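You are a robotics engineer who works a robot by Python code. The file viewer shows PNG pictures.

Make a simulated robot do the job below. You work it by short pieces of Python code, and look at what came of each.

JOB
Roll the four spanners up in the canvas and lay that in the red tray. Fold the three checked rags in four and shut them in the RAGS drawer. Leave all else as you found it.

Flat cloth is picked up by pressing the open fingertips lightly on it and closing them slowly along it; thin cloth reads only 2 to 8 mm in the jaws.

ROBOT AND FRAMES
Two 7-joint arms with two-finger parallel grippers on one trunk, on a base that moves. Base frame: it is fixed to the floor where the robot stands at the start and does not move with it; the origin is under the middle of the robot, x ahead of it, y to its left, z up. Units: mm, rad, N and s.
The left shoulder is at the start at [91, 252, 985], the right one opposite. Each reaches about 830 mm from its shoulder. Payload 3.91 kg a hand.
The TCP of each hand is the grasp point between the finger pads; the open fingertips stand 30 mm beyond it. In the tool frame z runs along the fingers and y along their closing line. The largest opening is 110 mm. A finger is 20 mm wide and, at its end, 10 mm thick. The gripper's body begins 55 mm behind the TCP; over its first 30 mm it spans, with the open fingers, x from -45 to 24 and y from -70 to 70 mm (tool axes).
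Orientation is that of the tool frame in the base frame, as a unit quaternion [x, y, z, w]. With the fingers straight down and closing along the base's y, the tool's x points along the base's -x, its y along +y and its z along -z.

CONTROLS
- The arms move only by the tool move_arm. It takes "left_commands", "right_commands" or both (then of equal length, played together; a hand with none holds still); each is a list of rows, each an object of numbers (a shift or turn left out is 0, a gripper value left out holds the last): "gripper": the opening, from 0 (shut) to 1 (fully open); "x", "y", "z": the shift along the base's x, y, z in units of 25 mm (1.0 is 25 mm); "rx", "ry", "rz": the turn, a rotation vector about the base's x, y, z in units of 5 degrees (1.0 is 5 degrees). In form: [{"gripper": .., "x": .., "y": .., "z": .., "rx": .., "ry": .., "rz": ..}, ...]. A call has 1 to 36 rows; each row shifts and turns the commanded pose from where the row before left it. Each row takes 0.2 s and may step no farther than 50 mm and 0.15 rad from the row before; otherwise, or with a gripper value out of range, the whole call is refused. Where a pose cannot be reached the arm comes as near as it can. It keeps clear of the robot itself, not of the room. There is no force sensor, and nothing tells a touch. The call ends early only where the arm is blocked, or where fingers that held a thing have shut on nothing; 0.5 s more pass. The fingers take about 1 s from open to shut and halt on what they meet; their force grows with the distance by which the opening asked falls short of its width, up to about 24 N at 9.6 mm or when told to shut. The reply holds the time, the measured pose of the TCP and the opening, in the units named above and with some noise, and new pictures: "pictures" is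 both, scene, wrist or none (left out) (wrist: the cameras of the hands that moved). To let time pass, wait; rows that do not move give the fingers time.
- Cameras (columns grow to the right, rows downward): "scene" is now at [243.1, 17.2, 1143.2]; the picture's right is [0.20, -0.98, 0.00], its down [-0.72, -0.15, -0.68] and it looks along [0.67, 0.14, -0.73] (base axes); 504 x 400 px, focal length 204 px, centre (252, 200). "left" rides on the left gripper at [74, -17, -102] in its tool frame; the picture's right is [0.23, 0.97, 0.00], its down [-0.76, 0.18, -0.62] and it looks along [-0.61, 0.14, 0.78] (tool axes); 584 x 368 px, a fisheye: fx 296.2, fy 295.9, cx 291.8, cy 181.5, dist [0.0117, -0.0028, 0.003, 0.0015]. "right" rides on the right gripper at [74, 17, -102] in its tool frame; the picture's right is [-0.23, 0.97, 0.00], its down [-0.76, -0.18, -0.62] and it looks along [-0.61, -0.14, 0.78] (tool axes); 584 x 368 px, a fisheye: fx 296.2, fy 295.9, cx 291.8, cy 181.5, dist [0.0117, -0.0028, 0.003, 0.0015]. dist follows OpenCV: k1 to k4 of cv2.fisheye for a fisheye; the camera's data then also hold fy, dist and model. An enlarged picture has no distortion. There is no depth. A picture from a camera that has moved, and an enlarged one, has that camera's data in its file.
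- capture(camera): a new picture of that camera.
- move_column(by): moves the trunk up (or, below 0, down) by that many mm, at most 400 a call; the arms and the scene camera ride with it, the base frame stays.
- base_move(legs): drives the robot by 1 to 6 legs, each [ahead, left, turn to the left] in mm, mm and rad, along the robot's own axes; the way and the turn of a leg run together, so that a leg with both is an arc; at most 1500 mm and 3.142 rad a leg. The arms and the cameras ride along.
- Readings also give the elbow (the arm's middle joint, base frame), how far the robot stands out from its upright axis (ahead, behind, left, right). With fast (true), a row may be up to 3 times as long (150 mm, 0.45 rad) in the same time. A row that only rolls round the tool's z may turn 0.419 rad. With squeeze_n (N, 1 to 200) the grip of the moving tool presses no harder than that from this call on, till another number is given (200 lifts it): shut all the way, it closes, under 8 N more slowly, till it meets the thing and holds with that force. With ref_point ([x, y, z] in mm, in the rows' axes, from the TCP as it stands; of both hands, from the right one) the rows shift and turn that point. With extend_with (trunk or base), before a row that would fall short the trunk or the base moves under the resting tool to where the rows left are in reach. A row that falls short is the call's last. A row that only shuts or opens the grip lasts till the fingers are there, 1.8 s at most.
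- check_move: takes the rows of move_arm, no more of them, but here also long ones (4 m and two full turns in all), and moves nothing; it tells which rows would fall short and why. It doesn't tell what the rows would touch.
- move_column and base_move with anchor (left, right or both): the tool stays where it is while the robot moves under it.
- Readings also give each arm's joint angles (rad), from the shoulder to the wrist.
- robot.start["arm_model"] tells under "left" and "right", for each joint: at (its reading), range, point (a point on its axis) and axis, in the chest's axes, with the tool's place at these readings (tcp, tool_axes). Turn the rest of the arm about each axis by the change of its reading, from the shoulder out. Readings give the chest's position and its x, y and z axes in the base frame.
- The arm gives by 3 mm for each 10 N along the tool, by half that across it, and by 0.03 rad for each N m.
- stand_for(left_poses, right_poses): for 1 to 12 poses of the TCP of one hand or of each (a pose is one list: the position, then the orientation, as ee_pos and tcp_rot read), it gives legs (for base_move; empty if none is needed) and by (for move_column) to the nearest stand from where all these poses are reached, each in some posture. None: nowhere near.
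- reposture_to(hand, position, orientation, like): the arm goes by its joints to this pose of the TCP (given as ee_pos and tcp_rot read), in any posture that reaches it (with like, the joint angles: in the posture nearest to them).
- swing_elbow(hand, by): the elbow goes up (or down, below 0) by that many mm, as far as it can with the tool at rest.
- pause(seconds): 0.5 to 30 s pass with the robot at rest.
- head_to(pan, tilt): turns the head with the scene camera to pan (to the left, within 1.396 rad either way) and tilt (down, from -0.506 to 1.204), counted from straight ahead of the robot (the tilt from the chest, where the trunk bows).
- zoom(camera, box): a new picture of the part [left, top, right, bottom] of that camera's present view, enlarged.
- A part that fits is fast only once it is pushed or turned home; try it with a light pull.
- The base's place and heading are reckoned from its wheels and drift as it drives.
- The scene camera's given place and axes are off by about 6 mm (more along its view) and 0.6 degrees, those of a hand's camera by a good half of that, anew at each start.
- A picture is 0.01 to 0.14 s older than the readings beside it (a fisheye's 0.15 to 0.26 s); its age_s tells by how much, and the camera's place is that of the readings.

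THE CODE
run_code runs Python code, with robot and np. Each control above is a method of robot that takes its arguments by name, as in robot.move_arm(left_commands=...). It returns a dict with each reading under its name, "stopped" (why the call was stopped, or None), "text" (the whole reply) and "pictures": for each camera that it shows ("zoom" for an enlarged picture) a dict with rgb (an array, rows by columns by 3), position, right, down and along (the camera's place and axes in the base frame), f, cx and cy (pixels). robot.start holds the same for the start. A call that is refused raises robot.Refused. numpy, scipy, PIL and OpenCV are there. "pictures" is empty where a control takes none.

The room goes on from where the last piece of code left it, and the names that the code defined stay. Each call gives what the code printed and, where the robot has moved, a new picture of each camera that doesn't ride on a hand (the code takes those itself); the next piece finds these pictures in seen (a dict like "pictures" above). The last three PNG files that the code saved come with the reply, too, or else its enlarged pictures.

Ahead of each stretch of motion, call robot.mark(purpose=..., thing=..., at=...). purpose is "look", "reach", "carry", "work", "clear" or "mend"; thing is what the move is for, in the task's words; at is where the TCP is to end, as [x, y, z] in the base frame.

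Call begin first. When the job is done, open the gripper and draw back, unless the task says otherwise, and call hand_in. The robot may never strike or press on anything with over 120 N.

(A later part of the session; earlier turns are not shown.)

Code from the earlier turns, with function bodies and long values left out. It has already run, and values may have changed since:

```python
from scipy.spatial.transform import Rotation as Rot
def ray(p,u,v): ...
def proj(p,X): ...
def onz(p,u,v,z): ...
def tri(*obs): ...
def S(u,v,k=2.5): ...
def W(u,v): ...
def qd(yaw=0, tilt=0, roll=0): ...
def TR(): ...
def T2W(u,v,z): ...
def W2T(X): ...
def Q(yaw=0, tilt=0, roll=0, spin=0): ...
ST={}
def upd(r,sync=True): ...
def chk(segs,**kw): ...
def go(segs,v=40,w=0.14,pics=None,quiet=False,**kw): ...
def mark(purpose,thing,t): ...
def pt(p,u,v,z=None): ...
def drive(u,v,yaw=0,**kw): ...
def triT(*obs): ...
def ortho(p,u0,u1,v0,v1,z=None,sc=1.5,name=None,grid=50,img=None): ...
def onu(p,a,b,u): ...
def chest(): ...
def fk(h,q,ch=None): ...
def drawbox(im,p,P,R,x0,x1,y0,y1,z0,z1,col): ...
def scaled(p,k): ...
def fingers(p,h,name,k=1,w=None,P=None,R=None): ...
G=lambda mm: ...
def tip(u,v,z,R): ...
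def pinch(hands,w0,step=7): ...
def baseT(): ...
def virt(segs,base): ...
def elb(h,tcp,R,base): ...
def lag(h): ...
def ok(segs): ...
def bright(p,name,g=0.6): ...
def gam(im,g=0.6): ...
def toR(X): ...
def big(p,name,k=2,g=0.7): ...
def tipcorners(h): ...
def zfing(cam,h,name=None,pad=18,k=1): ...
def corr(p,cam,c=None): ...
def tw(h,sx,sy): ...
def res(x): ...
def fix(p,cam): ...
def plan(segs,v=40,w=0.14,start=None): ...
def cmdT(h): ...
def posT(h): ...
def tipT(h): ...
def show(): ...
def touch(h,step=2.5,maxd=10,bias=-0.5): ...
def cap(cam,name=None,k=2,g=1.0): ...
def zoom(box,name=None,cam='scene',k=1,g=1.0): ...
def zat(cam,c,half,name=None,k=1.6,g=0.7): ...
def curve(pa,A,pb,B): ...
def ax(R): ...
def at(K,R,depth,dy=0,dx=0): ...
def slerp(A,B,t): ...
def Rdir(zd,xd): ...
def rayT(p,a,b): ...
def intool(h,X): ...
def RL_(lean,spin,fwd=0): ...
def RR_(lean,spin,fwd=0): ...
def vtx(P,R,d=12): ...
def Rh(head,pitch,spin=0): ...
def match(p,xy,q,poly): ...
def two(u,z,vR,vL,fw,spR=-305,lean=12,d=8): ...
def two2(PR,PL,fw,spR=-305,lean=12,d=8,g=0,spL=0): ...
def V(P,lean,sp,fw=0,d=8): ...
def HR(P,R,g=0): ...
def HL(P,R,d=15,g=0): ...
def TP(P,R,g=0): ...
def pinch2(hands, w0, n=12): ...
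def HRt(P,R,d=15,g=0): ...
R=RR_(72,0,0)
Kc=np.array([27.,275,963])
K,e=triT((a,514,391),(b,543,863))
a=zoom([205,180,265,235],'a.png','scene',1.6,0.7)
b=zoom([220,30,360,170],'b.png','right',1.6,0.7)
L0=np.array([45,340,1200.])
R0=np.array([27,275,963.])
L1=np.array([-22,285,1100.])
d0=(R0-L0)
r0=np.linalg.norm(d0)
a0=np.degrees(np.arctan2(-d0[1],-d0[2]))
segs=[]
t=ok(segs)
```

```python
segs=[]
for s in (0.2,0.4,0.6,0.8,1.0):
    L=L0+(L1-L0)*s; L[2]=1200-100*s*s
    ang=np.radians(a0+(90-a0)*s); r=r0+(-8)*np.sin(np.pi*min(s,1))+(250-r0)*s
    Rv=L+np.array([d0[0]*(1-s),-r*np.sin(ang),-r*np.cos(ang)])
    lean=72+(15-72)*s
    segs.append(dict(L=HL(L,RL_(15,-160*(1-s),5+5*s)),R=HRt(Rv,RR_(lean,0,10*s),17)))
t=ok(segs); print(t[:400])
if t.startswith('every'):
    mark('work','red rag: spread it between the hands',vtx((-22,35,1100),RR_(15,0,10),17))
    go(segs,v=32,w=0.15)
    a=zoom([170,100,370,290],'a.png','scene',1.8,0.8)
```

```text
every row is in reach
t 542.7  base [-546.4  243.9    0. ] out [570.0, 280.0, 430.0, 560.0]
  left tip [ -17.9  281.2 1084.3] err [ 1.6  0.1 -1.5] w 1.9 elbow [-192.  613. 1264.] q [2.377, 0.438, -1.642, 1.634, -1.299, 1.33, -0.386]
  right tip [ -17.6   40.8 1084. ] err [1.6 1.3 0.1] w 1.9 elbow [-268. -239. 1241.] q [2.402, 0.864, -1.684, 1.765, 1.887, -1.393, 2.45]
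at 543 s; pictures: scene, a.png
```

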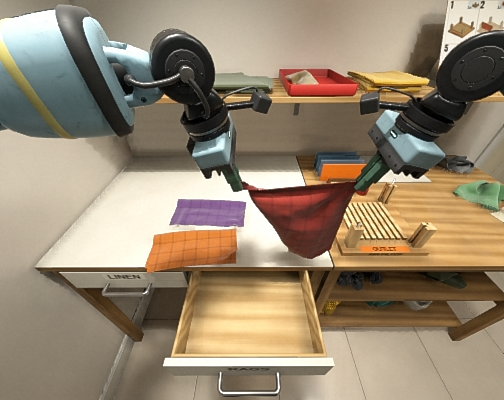

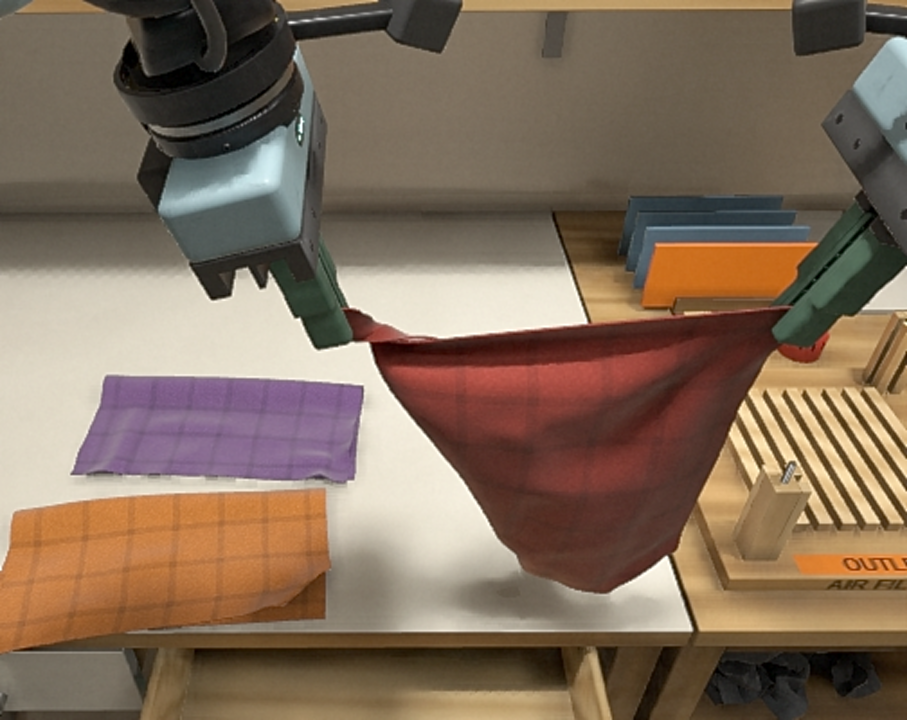

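```python
robot.pause(seconds=0.8)
a=zoom([225,160,365,275],'a.png','scene',1.8,0.7)
b=cap('left','b.png',1.8,0.7)
c=cap('right','c.png',1.8,0.7)
```

```text
at 545 s; pictures: scene, a.png, b.png, c.png
```

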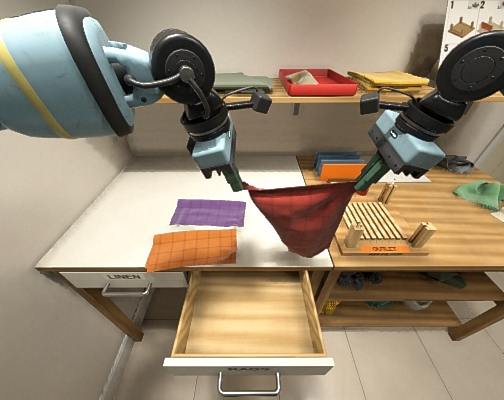

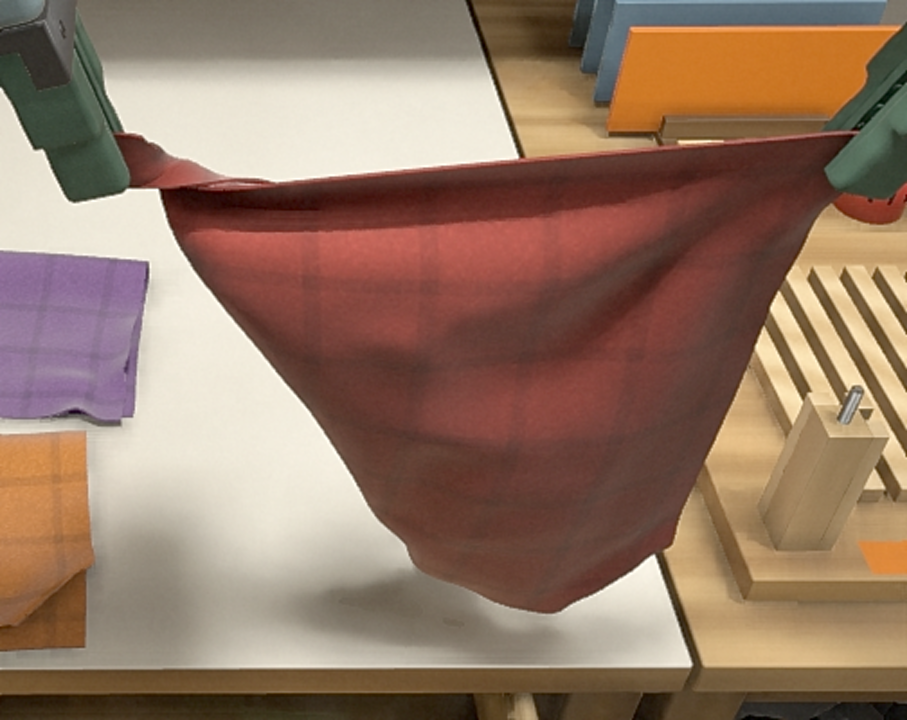

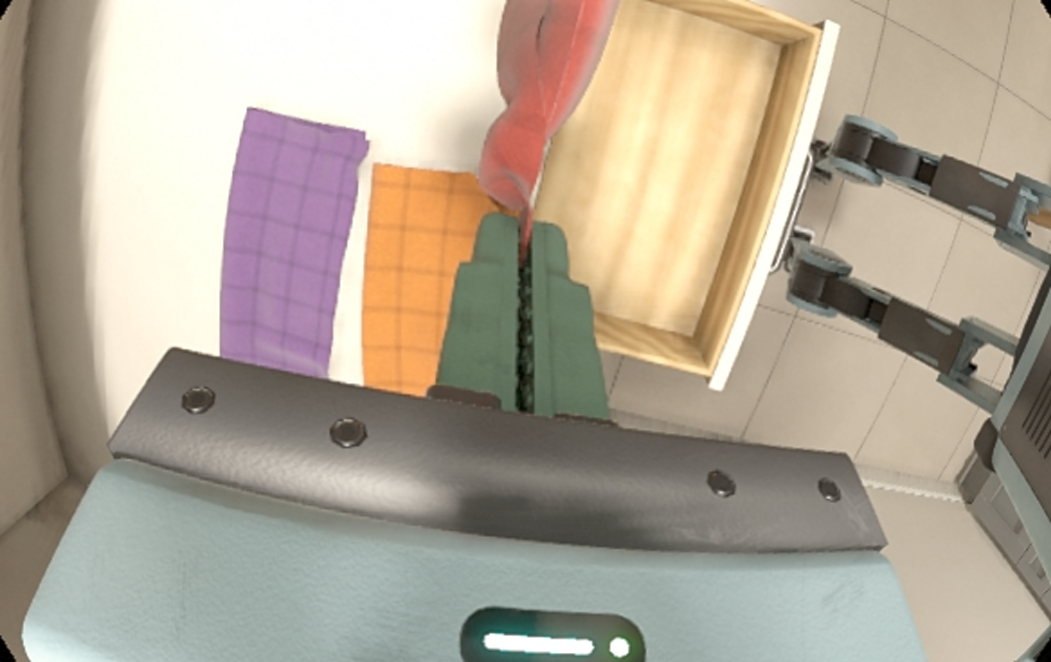

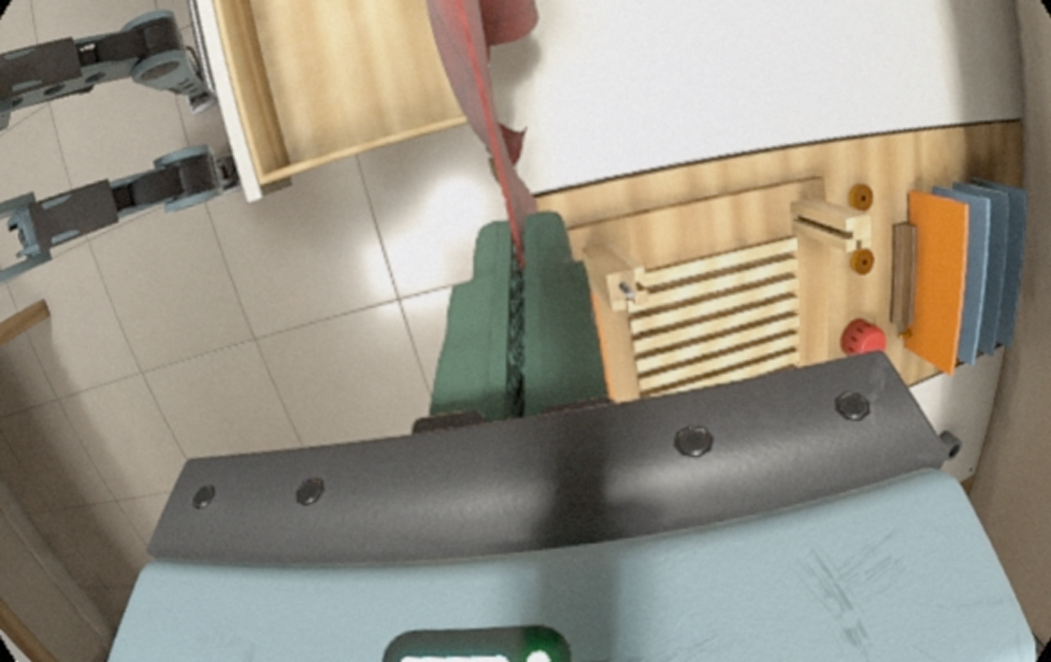

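```python
a=zoom([232,172,282,212],'a.png','scene',1.9,0.6)
b=zoom([225,0,375,150],'b.png','left',1.7,1.1)
c=zoom([200,0,350,150],'c.png','right',1.7,0.6)
```

```text
at 545 s; pictures: a.png, b.png, c.png
```

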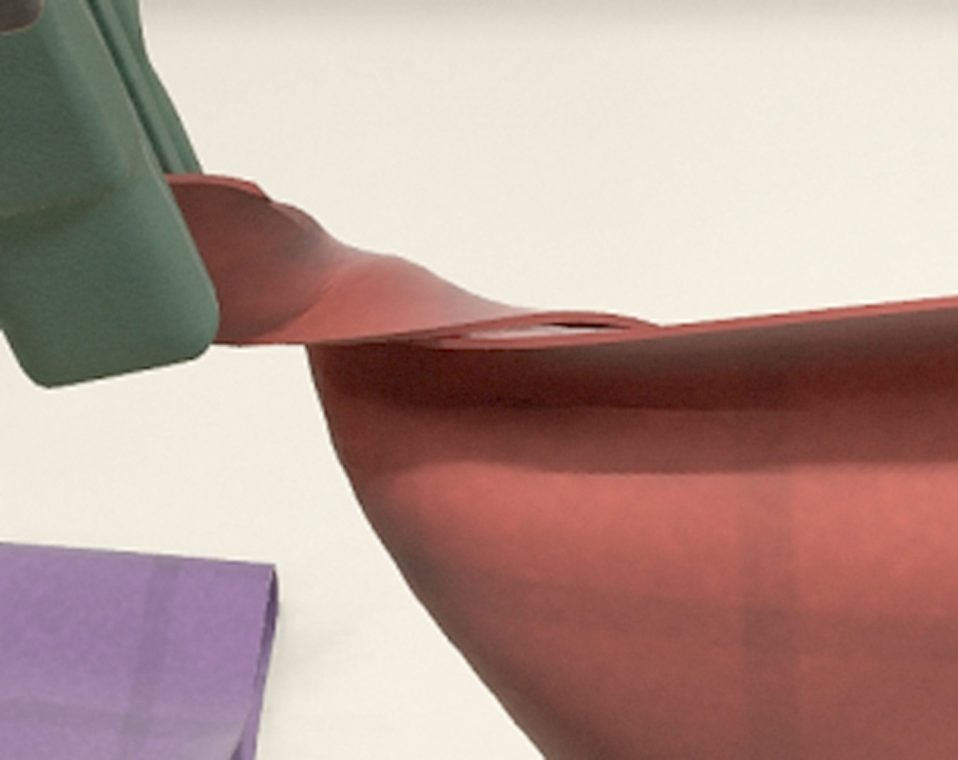

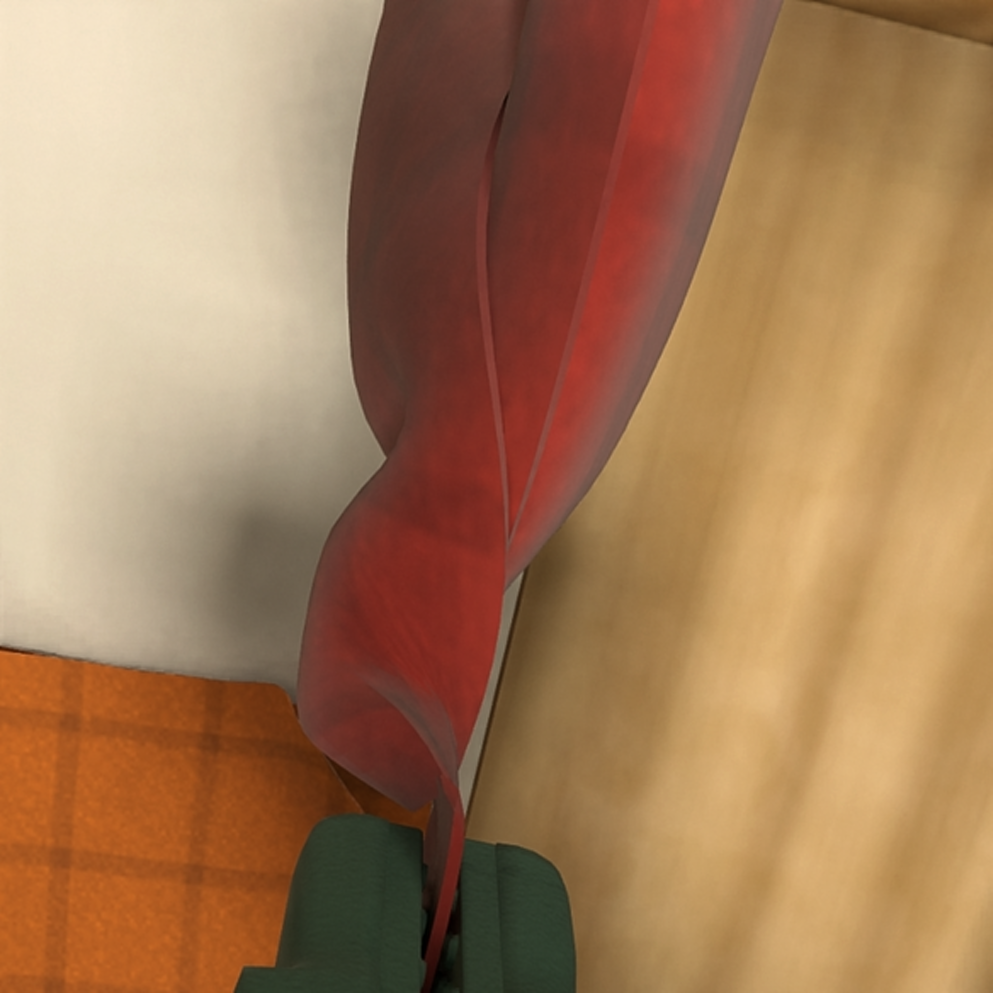

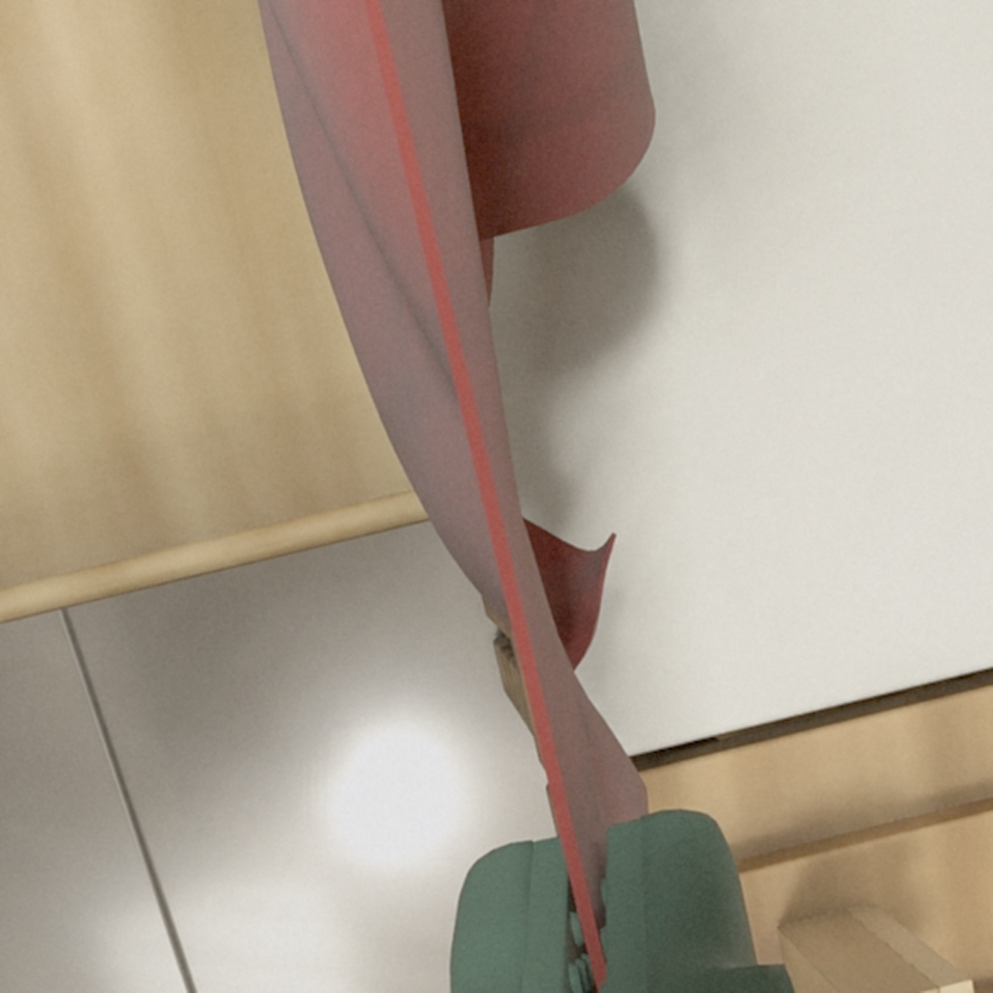

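```python
AM=robot.start['arm_model']
print(AM.keys())
for h in ('left','right'):
    m=AM[h]
    print(h, m.keys() if isinstance(m,dict) else type(m))
    print(m)
print({k:v for k,v in ST.items() if 'chest' in k})
```

```text
dict_keys(['left', 'right'])
left dict_keys(['at', 'range', 'point', 'axis', 'slides', 'tcp', 'tool_axes'])
{'at': [2.58187, 0.85102, -1.65248, 1.84883, -1.28666, 1.69611, -2.13733], 'range': [[-1.15192, 2.96706], [-0.40143, 2.56563], [-2.56563, 2.56563], [0.03491, 2.51327], [-2.86234, 2.86234], [-2.00713, 2.00713], [-3.00197, 3.00197]], 'point': [[20.0, 182.0, 0.0], [20.0, 252.0, 0.0], [55.0, 327.1, 55.8], [150.5, 482.5, 203.7], [199.2, 416.4, 265.5], [272.9, 241.3, 352.3], [305.9, 241.6, 308.3]], 'axis': [[0.0, -1.0, 0.0], [-0.8474, 0.0, 0.531], [-0.3501, -0.7519, -0.5586], [0.8119, 0.0538, -0.5813], [-0.3531, 0.8382, -0.4156], [0.6738, 0.536, 0.5086], [-0.5998, -0.0051, 0.8001]], 'slides': [False, False, False, False, False, False, False], 'tcp': [386.9, 242.3, 200.3], 'tool_axes': [[-0.8001, 0.0008, -0.5998], [-0.0024, 1.0, 0.0046], [0.5998, 0.0051, -0.8001]]}
right dict_keys(['at', 'range', 'point', 'axis', 'slides', 'tcp', 'tool_axes'])
{'at': [2.26823, 0.68539, -1.47219, 1.65405, 1.62996, -1.7092, 0.97808], 'range': [[-1.15192, 2.96706], [-0.40143, 2.56563], [-2.56563, 2.56563], [0.03491, 2.51327], [-2.86234, 2.86234], [-2.00713, 2.00713], [-3.00197, 3.00197]], 'point': [[20.0, -182.0, 0.0], [20.0, -252.0, 0.0], [79.2, -315.2, 49.6], [230.1, -439.5, 179.9], [285.1, -375.9, 238.9], [362.2, -204.5, 330.2], [394.7, -204.8, 285.8]], 'axis': [[0.0, -1.0, 0.0], [0.6422, 0.0, -0.7665], [0.5934, -0.633, 0.4972], [-0.6868, -0.0762, 0.7228], [0.3688, 0.8204, 0.437], [0.6658, -0.5612, 0.4916], [0.5915, -0.0046, -0.8063]], 'slides': [False, False, False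, False, False, False, False], 'tcp': [474.6, -205.4, 177.0], 'tool_axes': [[-0.8063, 0.0032, -0.5915], [0.0053, 1.0, -0.0018], [0.5915, -0.0046, -0.8063]]}
{'chest position': [182.4, 122.0, 1161.9], 'chest axes': [[0.9012, -0.081, -0.4257], [0.0895, 0.996, 0.0], [0.424, -0.0381, 0.9049]]}
at 545 s; pictures: none, as the robot has not moved
```

```python
def FK(h,q,chest=None):
    m=AM[h]; P=[np.array(p,float) for p in m['point']]; A=[np.array(a,float)/np.linalg.norm(a) for a in m['axis']]
    Rm=Rot.identity(); t=np.zeros(3); pts=[]
    for i in range(7):
        pts.append(Rm.apply(P[i])+t)
        Ri=Rot.from_rotvec(A[i]*(q[i]-m['at'][i]))
        t=Rm.apply(P[i]-Ri.apply(P[i]))+t; Rm=Rm*Ri
    tcp=Rm.apply(m['tcp'])+t; Rt=Rm*Rot.from_matrix(np.array(m['tool_axes']).T)
    Cp=np.array(ST['chest position']); Cr=Rot.from_matrix(np.array(ST['chest axes']).T)
    return W2T(Cp+Cr.apply(tcp)),Cr*Rt,[W2T(Cp+Cr.apply(p)) for p in pts]
print([k for k in ST.keys()])
```

```text
['stopped', 'clock', 'left_ee_pos', 'left_tcp_rot', 'left_gripper_width', 'left_joint angles', 'left_elbow', 'right_ee_pos', 'right_tcp_rot', 'right_gripper_width', 'right_joint angles', 'right_elbow', 'trunk travel left (down, up)', 'robot x, y, heading', 'stands out', 'chest position', 'chest axes', 'head pan, tilt', 'arm_model', "left joints allow a turn about the tool's z of", "right joints allow a turn about the tool's z of", 'left hand out of reach, approached as far as the arm can', 'stopped in row 7 (right hand)']
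at 545 s; pictures: none, as the robot has not moved
```

```python
q=np.array(ST['left_joint angles']); tcp,Rt,pts=FK('left',q); print(tcp.round(1),posT('left').round(1)); print([p.round() for p in pts])
S_=pts[1]
def straight(Pv,ez):
    # pose with the fingers along the forearm, elbow at height ez (left side)
    Pv=np.array(Pv,float); Lf=309+205.
    d=np.linalg.norm(Pv-S_); e=(Pv-S_)/d; a=(334**2-Lf**2+d*d)/(2*d); h=np.sqrt(334**2-a*a)
    n1=np.cross([0,0,1],e); n1/=np.linalg.norm(n1); n2=np.cross(e,n1)
    s=(ez-(S_[2]+a*e[2]))/(h*n2[2]); E=S_+a*e+h*(np.sqrt(1-s*s)*n1+s*n2)
    f=(Pv-E)/np.linalg.norm(Pv-E)
    return E,np.degrees(np.arctan2(f[1],f[0])),np.degrees(-np.arcsin(f[2]))
Pv=(-22,272,1100)
for ez in (1150,1200,1250):
    E,hd,pi_=straight(Pv,ez); print(ez,E.round(),round(hd,1),round(pi_,1))
    segs=[dict(L=HL(Pv,Rh(hd,pi_,0)))]+[dict(L=HL(Pv,Rh(hd,pi_,s))) for s in (-90,-180,-270,-360)]
    print(ok(segs)[:500])
print(ax(Rh(-62,10,0)))
```

```text
[ -22.9  288.9 1112.7] [ -22.9  289.  1112.8]
[array([-487.,  429., 1153.]), array([-487.,  499., 1153.]), array([-402.,  541., 1186.]), array([-192.,  612., 1264.]), array([-130.,  532., 1280.]), array([ -55.,  338., 1294.]), array([ -46.,  324., 1241.])]
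1150 [-247.  732. 1150.] -64.0 5.6
every row is in reach
1200 [-244.  724. 1200.] -63.8 11.2
every row is in reach
1250 [-246.  710. 1250.] -62.9 17.0
every row is in reach
[[ 8.15228813e-02 -1.53322240e-01  9.84807753e-01]
 [-8.82947593e-01 -4.69471563e-01 -5.55111512e-17]
 [ 4.62339235e-01 -8.69533635e-01 -1.73648178e-01]]
at 545 s; pictures: scene
```

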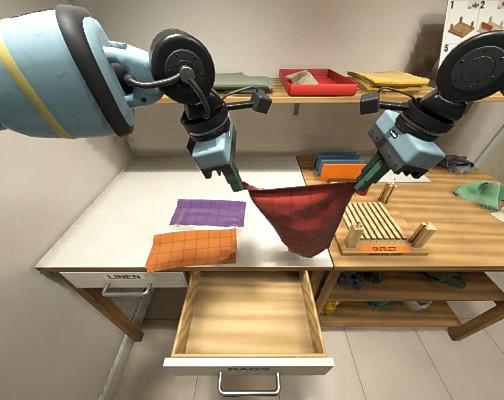

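```python
from scipy.spatial.transform import Slerp
Ra=RL_(15,0,10)
for ez in (1150,1200,1250):
    E,hd,pi_=straight(Pv,ez); Rb=Rh(hd,pi_,0); sl=Slerp([0,1],Rot.concatenate([Ra,Rb]))
    def PL(s,sp,P=Pv): return dict(L=HL(P,sl(s)*Rot.from_euler('z',sp,degrees=True)))
    v1=[PL(1,0),PL(1,-90),PL(1,-180),PL(1,-270),PL(1,-360),PL(0,-360,(-22,285,1100))]
    v2=[PL(.5,-45),PL(1,-100),PL(1,-180),PL(1,-270),PL(.5,-330),PL(0,-360,(-22,285,1100))]
    v3=[PL(.5,-45),PL(1,-100),PL(1,-180),PL(1,-270),PL(1,-360),PL(0,-360,(-22,285,1100))]
    for v_ in (v1,v2,v3):
        rows,cur=plan(v_,40,0.14)
        n=len(rows['left'])
        print(ez,n,ok(v_)[:300])
```

```text
1150 66 every row is in reach
1150 54 every row is in reach
1150 62 every row is in reach
1200 66 every row is in reach
1200 53 every row is in reach
1200 62 every row is in reach
1250 64 every row is in reach
1250 52 every row is in reach
1250 61 every row is in reach
at 545 s; pictures: scene
```

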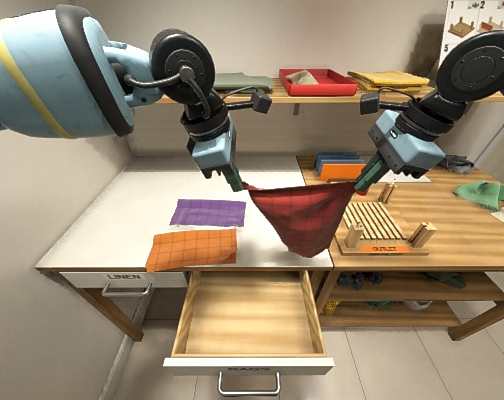

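```python
E,hd,pi_=straight(Pv,1200); Rb=Rh(hd,pi_,0); sl=Slerp([0,1],Rot.concatenate([Ra,Rb]))
def PL(s,sp,P=Pv): return dict(L=HL(P,sl(s)*Rot.from_euler('z',sp,degrees=True)))
mark('mend','red rag: roll the twist out of its left corner',vtx((-22,285,1100),Ra,15))
r=go([PL(.5,-45),PL(1,-100),PL(1,-180),PL(1,-250)],v=40,w=0.145)
print(ok([PL(1,-270),PL(.5,-330),PL(0,-360,(-22,285,1100))]))
a=zoom([170,100,370,290],'a.png','scene',1.8,0.8)
```

```text
t 553.2  base [-546.4  243.9    0. ] out [570.0, 280.0, 550.0, 560.0]
  left tip [ -13.5  258.1 1096.3] err [ 2.1 -0.7 -0.8] w 1.9 elbow [-243.  727. 1179.] q [2.147, 0.841, -1.777, 2.061, 0.585, -0.113, 2.255]
  right tip [ -17.4   39.8 1084.1] err [1.8 0.4 0.2] w 1.9 elbow [-267. -240. 1241.] q [2.403, 0.867, -1.682, 1.765, 1.888, -1.395, 2.449]
every row is in reach
at 554 s; pictures: scene, a.png
```

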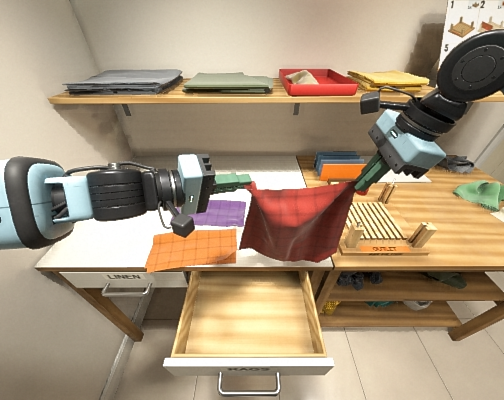

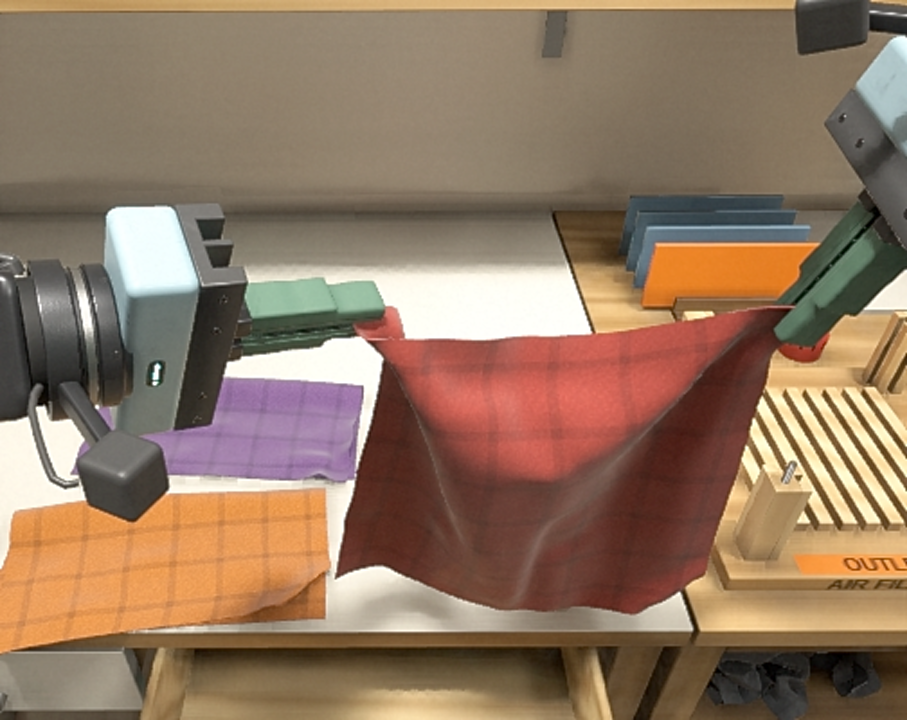

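```python
r=go([PL(1,-270),PL(.5,-330),PL(0,-360,(-22,287,1100))],v=40,w=0.145)
a=zoom([170,100,370,290],'a.png','scene',1.8,0.8)
b=cap('left','b.png',1.5,0.9)
c=cap('right','c.png',1.5,0.7)
```

```text
t 557.8  base [-546.4  243.9    0. ] out [570.0, 280.0, 420.0, 560.0]
  left tip [ -17.3  282.7 1084.6] err [ 2.3 -0.5 -1.1] w 1.9 elbow [-226.  590. 1342.] q [2.683, 0.358, -2.063, 1.628, 2.18, -1.049, 2.601]
  right tip [ -17.4   39.7 1083.8] err [ 1.9  0.3 -0.1] w 1.9 elbow [-268. -240. 1241.] q [2.402, 0.866, -1.684, 1.765, 1.888, -1.393, 2.449]
at 558 s; pictures: scene, a.png, b.png, c.png
```

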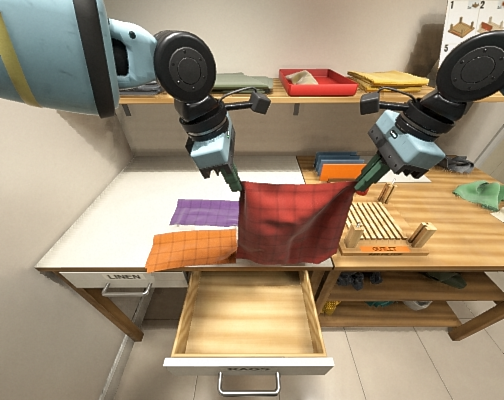

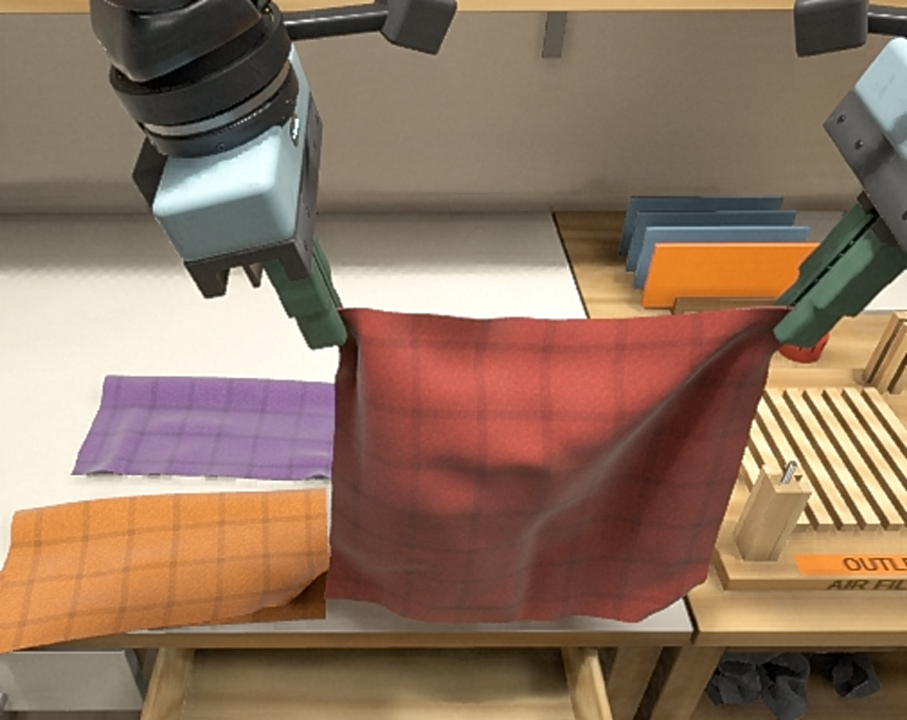

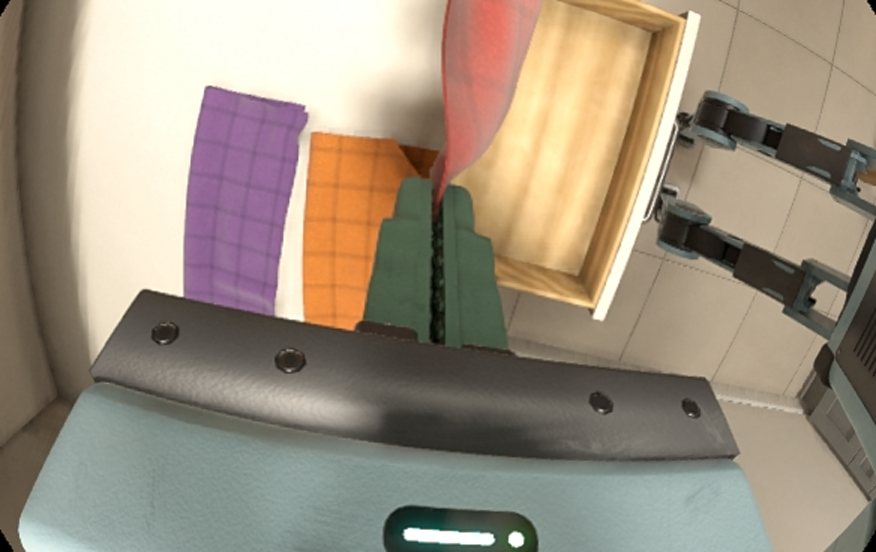

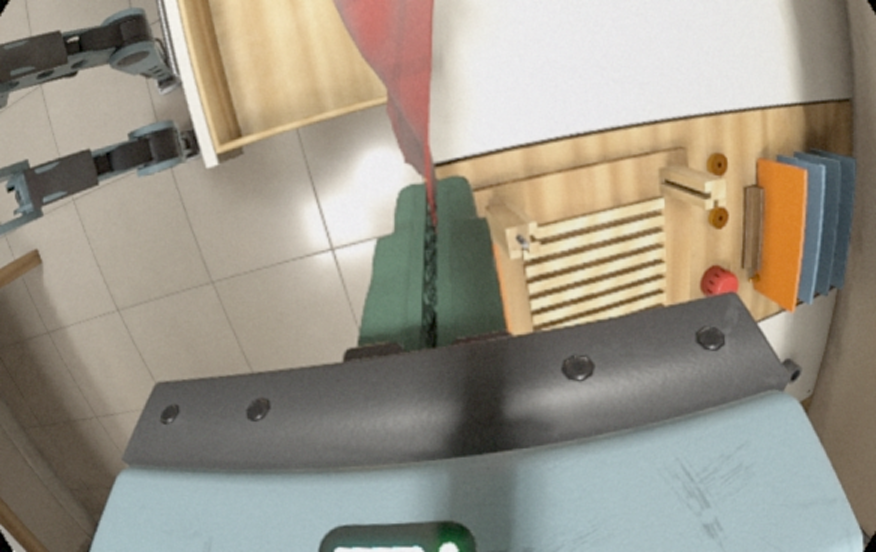

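```python
vl,vr=288,32
def D2(u,z,fw,ul=None,ur=None,spr=0,spl=0,lean=15,**k):
    return dict(L=HL((u if ul is None else ul,vl,z),RL_(lean,spl,fw),15),R=HRt((u if ur is None else ur,vr,z),RR_(lean,spr,fw),17),**k)
for fw in (10,20,28):
    s1=[D2(-24,1070,10),D2(-22,1030,10),D2(50,998,(10+fw)/2,spr=-4),D2(165,915,fw,spr=-6)]
    s2=[D2(110,897,30,spr=-8),D2(55,855,36,spr=-8),D2(12,808,38,spr=-8)]
    print(fw,ok(s1)[:300]); print(ok(s1+s2)[:300])
```

```text
10 every row is in reach
every row is in reach
20 every row is in reach
every row is in reach
28 every row is in reach
every row is in reach
at 558 s; pictures: scene
```

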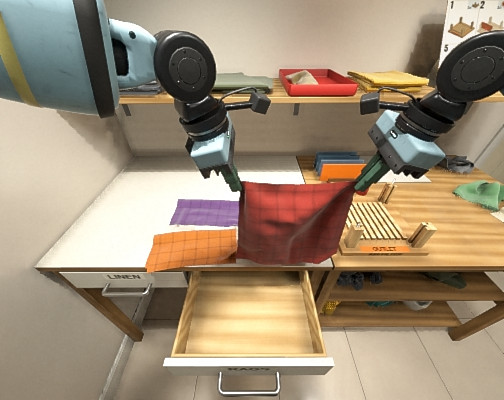

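```python
vl,vr=282,26
s1=[D2(-24,1070,10),D2(-22,1030,10),D2(50,998,12,spr=-4),D2(165,915,16,spr=-6)]
t=ok(s1); print(t[:200])
if t.startswith('every'):
    mark('work','red rag: fold it in half',vtx((165,vr,915),RR_(15,-6,16),17))
    go(s1,v=26)
    z0=zoom([215,150,365,290],None,'scene')
    a=big(z0,'a.png',1.9,0.8)
```

```text
every row is in reach
t 561.5  base [-546.4  243.9    0. ] out [750.0, 280.0, 320.0, 440.0]
  left tip [170.2 278.3 899.9] err [ 1.3  0.  -1.1] w 1.9 elbow [-154.  479. 1162.] q [2.072, 0.023, -2.035, 0.668, 2.063, -0.974, 2.089]
  right tip [170.5  32.  899.3] err [1.1 1.5 0.1] w 1.9 elbow [-179. -129. 1139.] q [1.972, 0.466, -1.7, 0.902, 1.782, -1.082, 1.82]
at 562 s; pictures: scene, a.png
```

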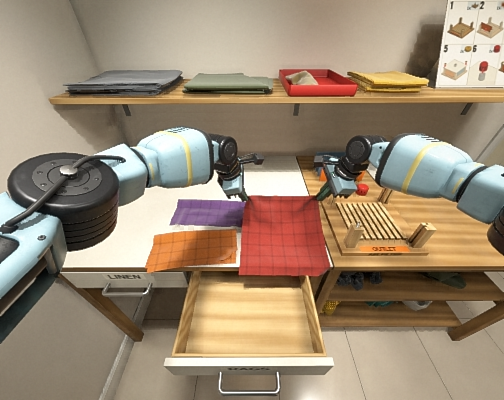

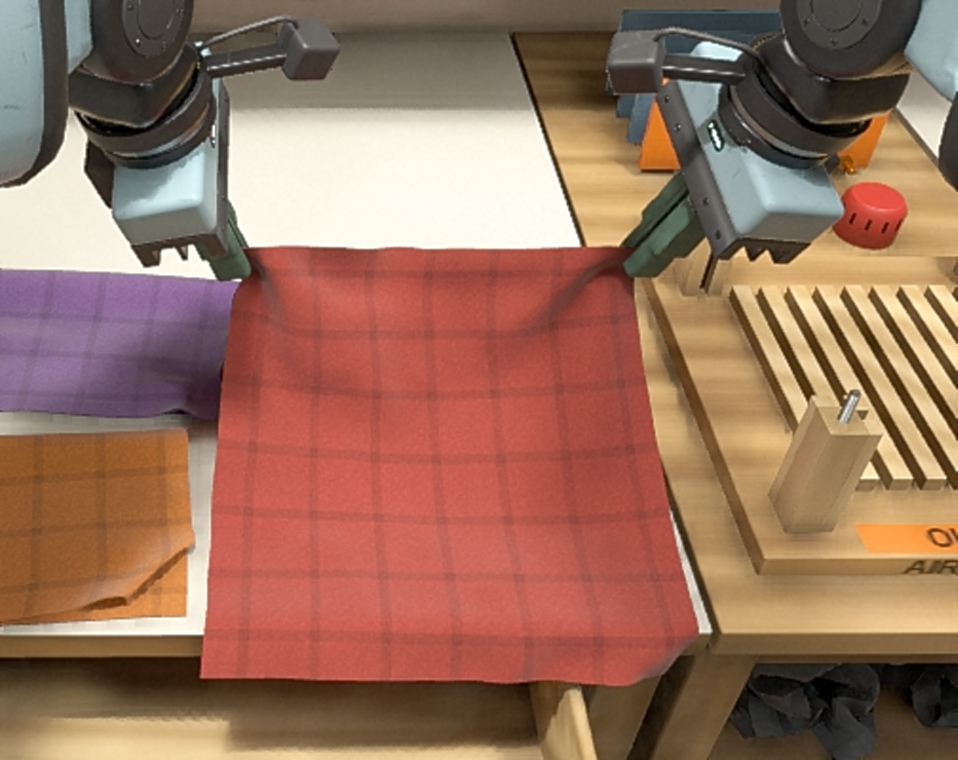

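```python
print(pt(a,202,678,779),pt(a,630,686,779))
vl,vr=279,23
s1=[D2(203,912,26,spr=-6)]
t=ok(s1); print(t[:200])
if t.startswith('every'):
    go(s1,v=18)
    z0=zoom([215,150,365,290],None,'scene')
    a=big(z0,'a.png',1.9,0.8)
    ortho(z0,-50,220,-30,340,z=781,sc=2.5,name='o.png');
```

```text
[-31.8 293.4 779. ] [-36.5  64.7 779. ]
every row is in reach
t 563.1  base [-546.4  243.9    0. ] out [780.0, 280.0, 320.0, 440.0]
  left tip [211.1 275.4 897.7] err [ 1.8  0.3 -1.3] w 1.9 elbow [-155.  466. 1147.] q [2.03, -0.019, -2.039, 0.574, 1.988, -0.82, 2.049]
  right tip [211.7  28.7 897.5] err [1.4 1.4 0.3] w 1.9 elbow [-176. -120. 1132.] q [1.955, 0.438, -1.719, 0.841, 1.742, -0.899, 1.766]
at 563 s; pictures: scene, a.png, o.png
```

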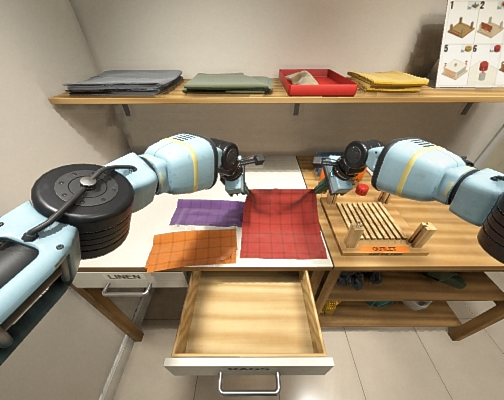

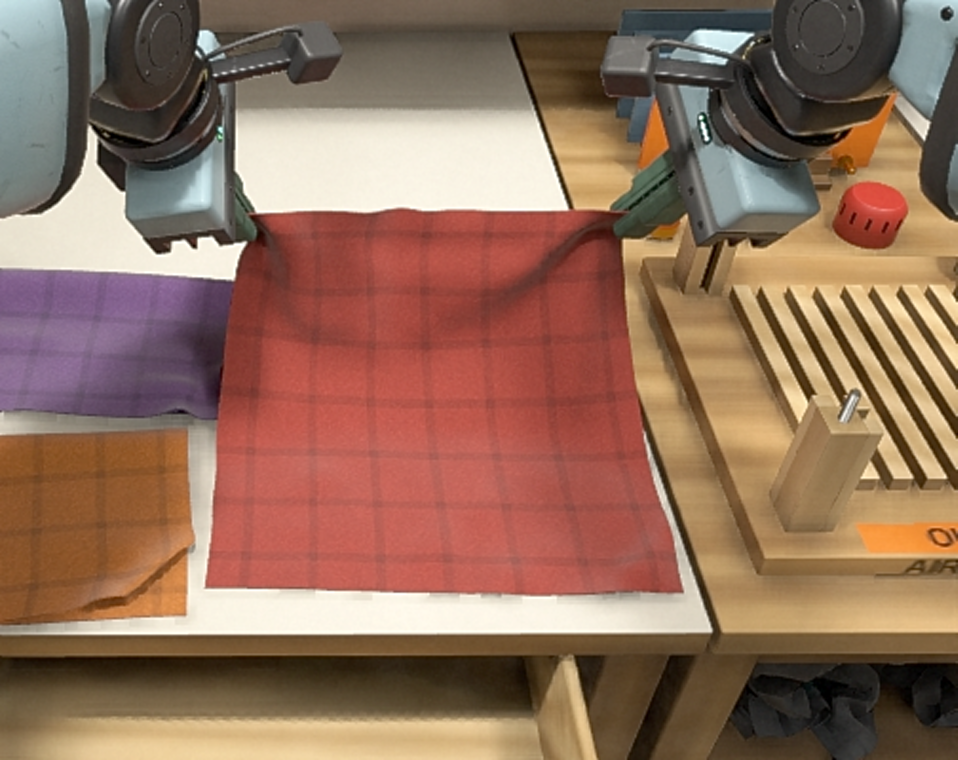

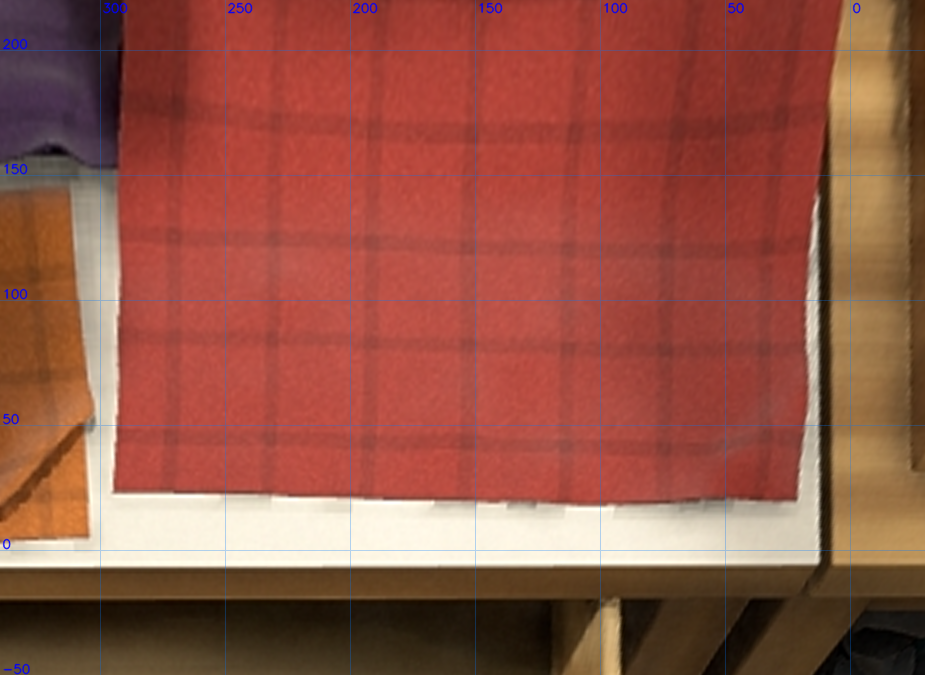

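```python
vl,vr=285,29
s2=[D2(170,913,27,spr=-6),D2(132,897,30,spr=-8),D2(77,855,36,spr=-8),D2(26,808,38,ul=27,ur=24,spr=-8)]
t=ok(s2); print(t[:200])
if t.startswith('every'):
    mark('work','red rag: fold it in half',vtx((24,vr,808),RR_(15,-8,38),17))
    go(s2,v=22)
    z0=zoom([215,150,365,290],None,'scene')
    a=big(z0,'a.png',1.9,0.8)
    b=cap('left','b.png',1.5,0.9)
    c=cap('right','c.png',1.5,0.7)
```

```text
every row is in reach
t 566.0  base [-546.4  243.9    0. ] out [590.0, 280.0, 440.0, 570.0]
  left tip [ 37.7 281.4 795.7] err [ 1.9  0.3 -0.8] w 1.9 elbow [-202.  620. 1025.] q [1.592, 0.463, -1.607, 1.709, 0.534, -1.011, 3.007]
  right tip [ 35.7  34.4 795.4] err [1.6 1.  0.4] w 1.9 elbow [-273. -249. 1081.] q [1.717, 0.904, -1.787, 1.838, 0.646, -0.682, 2.735]
at 566 s; pictures: scene, a.png, b.png, c.png
```

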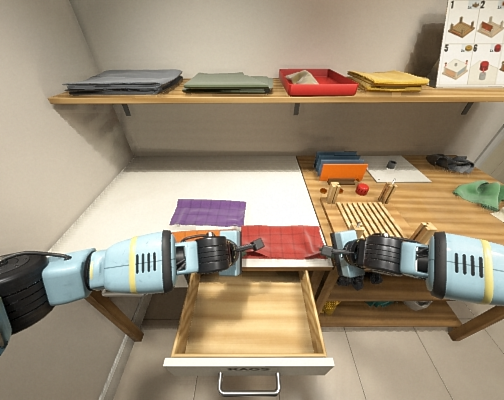

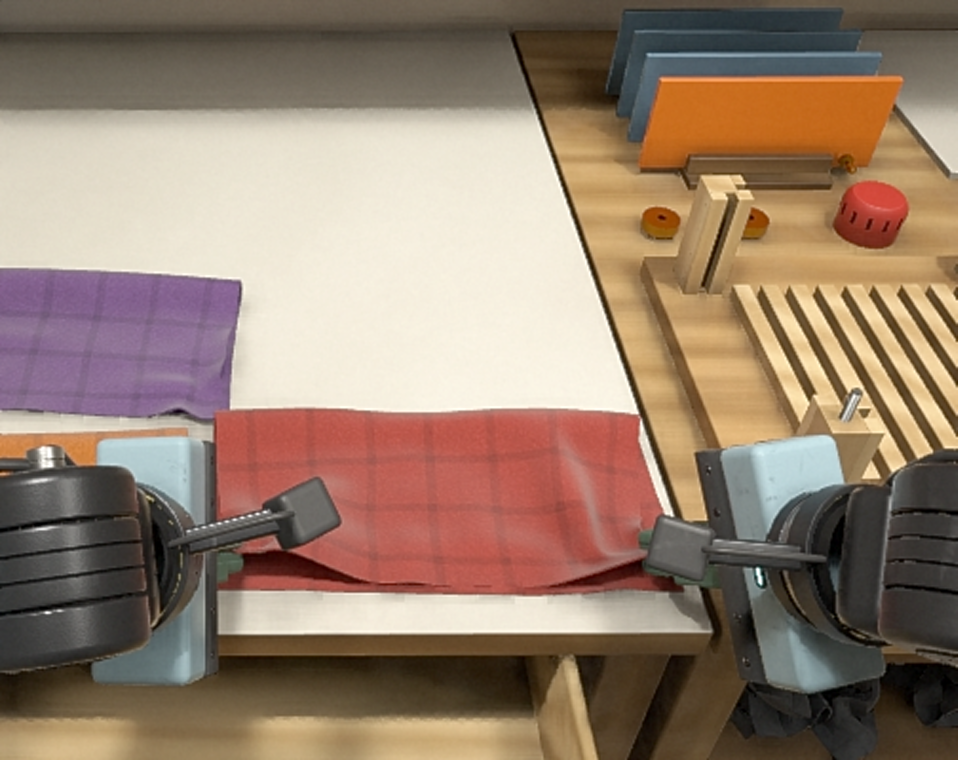

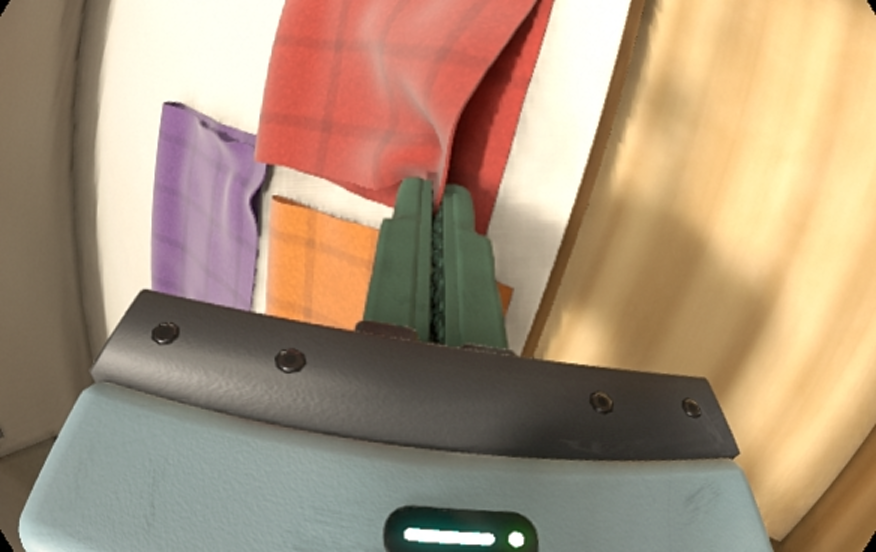

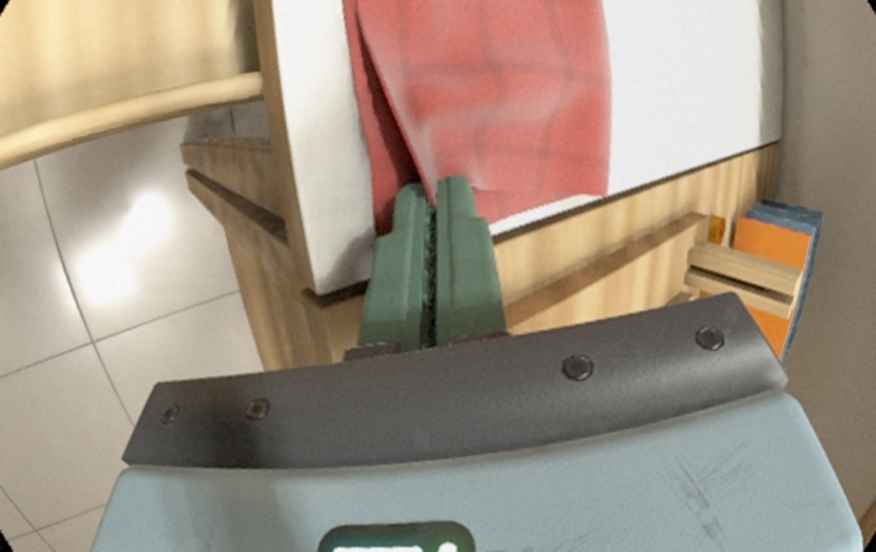

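```python
RLc=RL_(15,0,38); RRc=RR_(15,-8,38)
pl=np.array(cmdT('left')); pr=np.array(cmdT('right'))
zl=ax(RLc)[2]; zr=ax(RRc)[2]
segs=[dict(L=(None,None,G(16)),R=(None,None,G(16))),
      dict(L=(tuple(pl-zl*30+[-6,4,-3]),RL_(15,4,38),G(16)),R=(tuple(pr-zr*30+[-6,-4,-3]),RRc,G(16)),v=14),
      dict(L=(tuple(pl-zl*30+[-10,30,60]),RL_(15,30,28),G(30)),R=(tuple(pr-zr*30+[-10,0,60]),RR_(15,-30,28),G(30)),v=30)]
t=ok(segs); print(t[:300])
if t.startswith('every'):
    mark('clear','red rag',tuple(pr-zr*30+[-10,0,60]))
    go(segs)
    z0=zoom([130,170,350,290],None,'scene')
    a=big(z0,'a.png',1.9,0.8)
    ortho(z0,-50,320,-30,620,z=782,sc=1.6,name='o.png');
```

```text
every row is in reach
t 568.5  base [-546.4  243.9    0. ] out [570.0, 280.0, 480.0, 590.0]
  left tip [  5.3 319.4 875.6] err [ 1.4  0.5 -1.1] w 29.6 elbow [-208.  664. 1071.] q [1.716, 0.607, -1.485, 1.904, 0.913, -1.187, 2.353]
  right tip [  3.   26.6 875.7] err [1.1 0.8 0.6] w 29.6 elbow [-285. -268. 1133.] q [1.943, 0.997, -1.777, 1.981, 1.115, -0.873, 2.128]
at 569 s; pictures: scene, a.png, o.png
```

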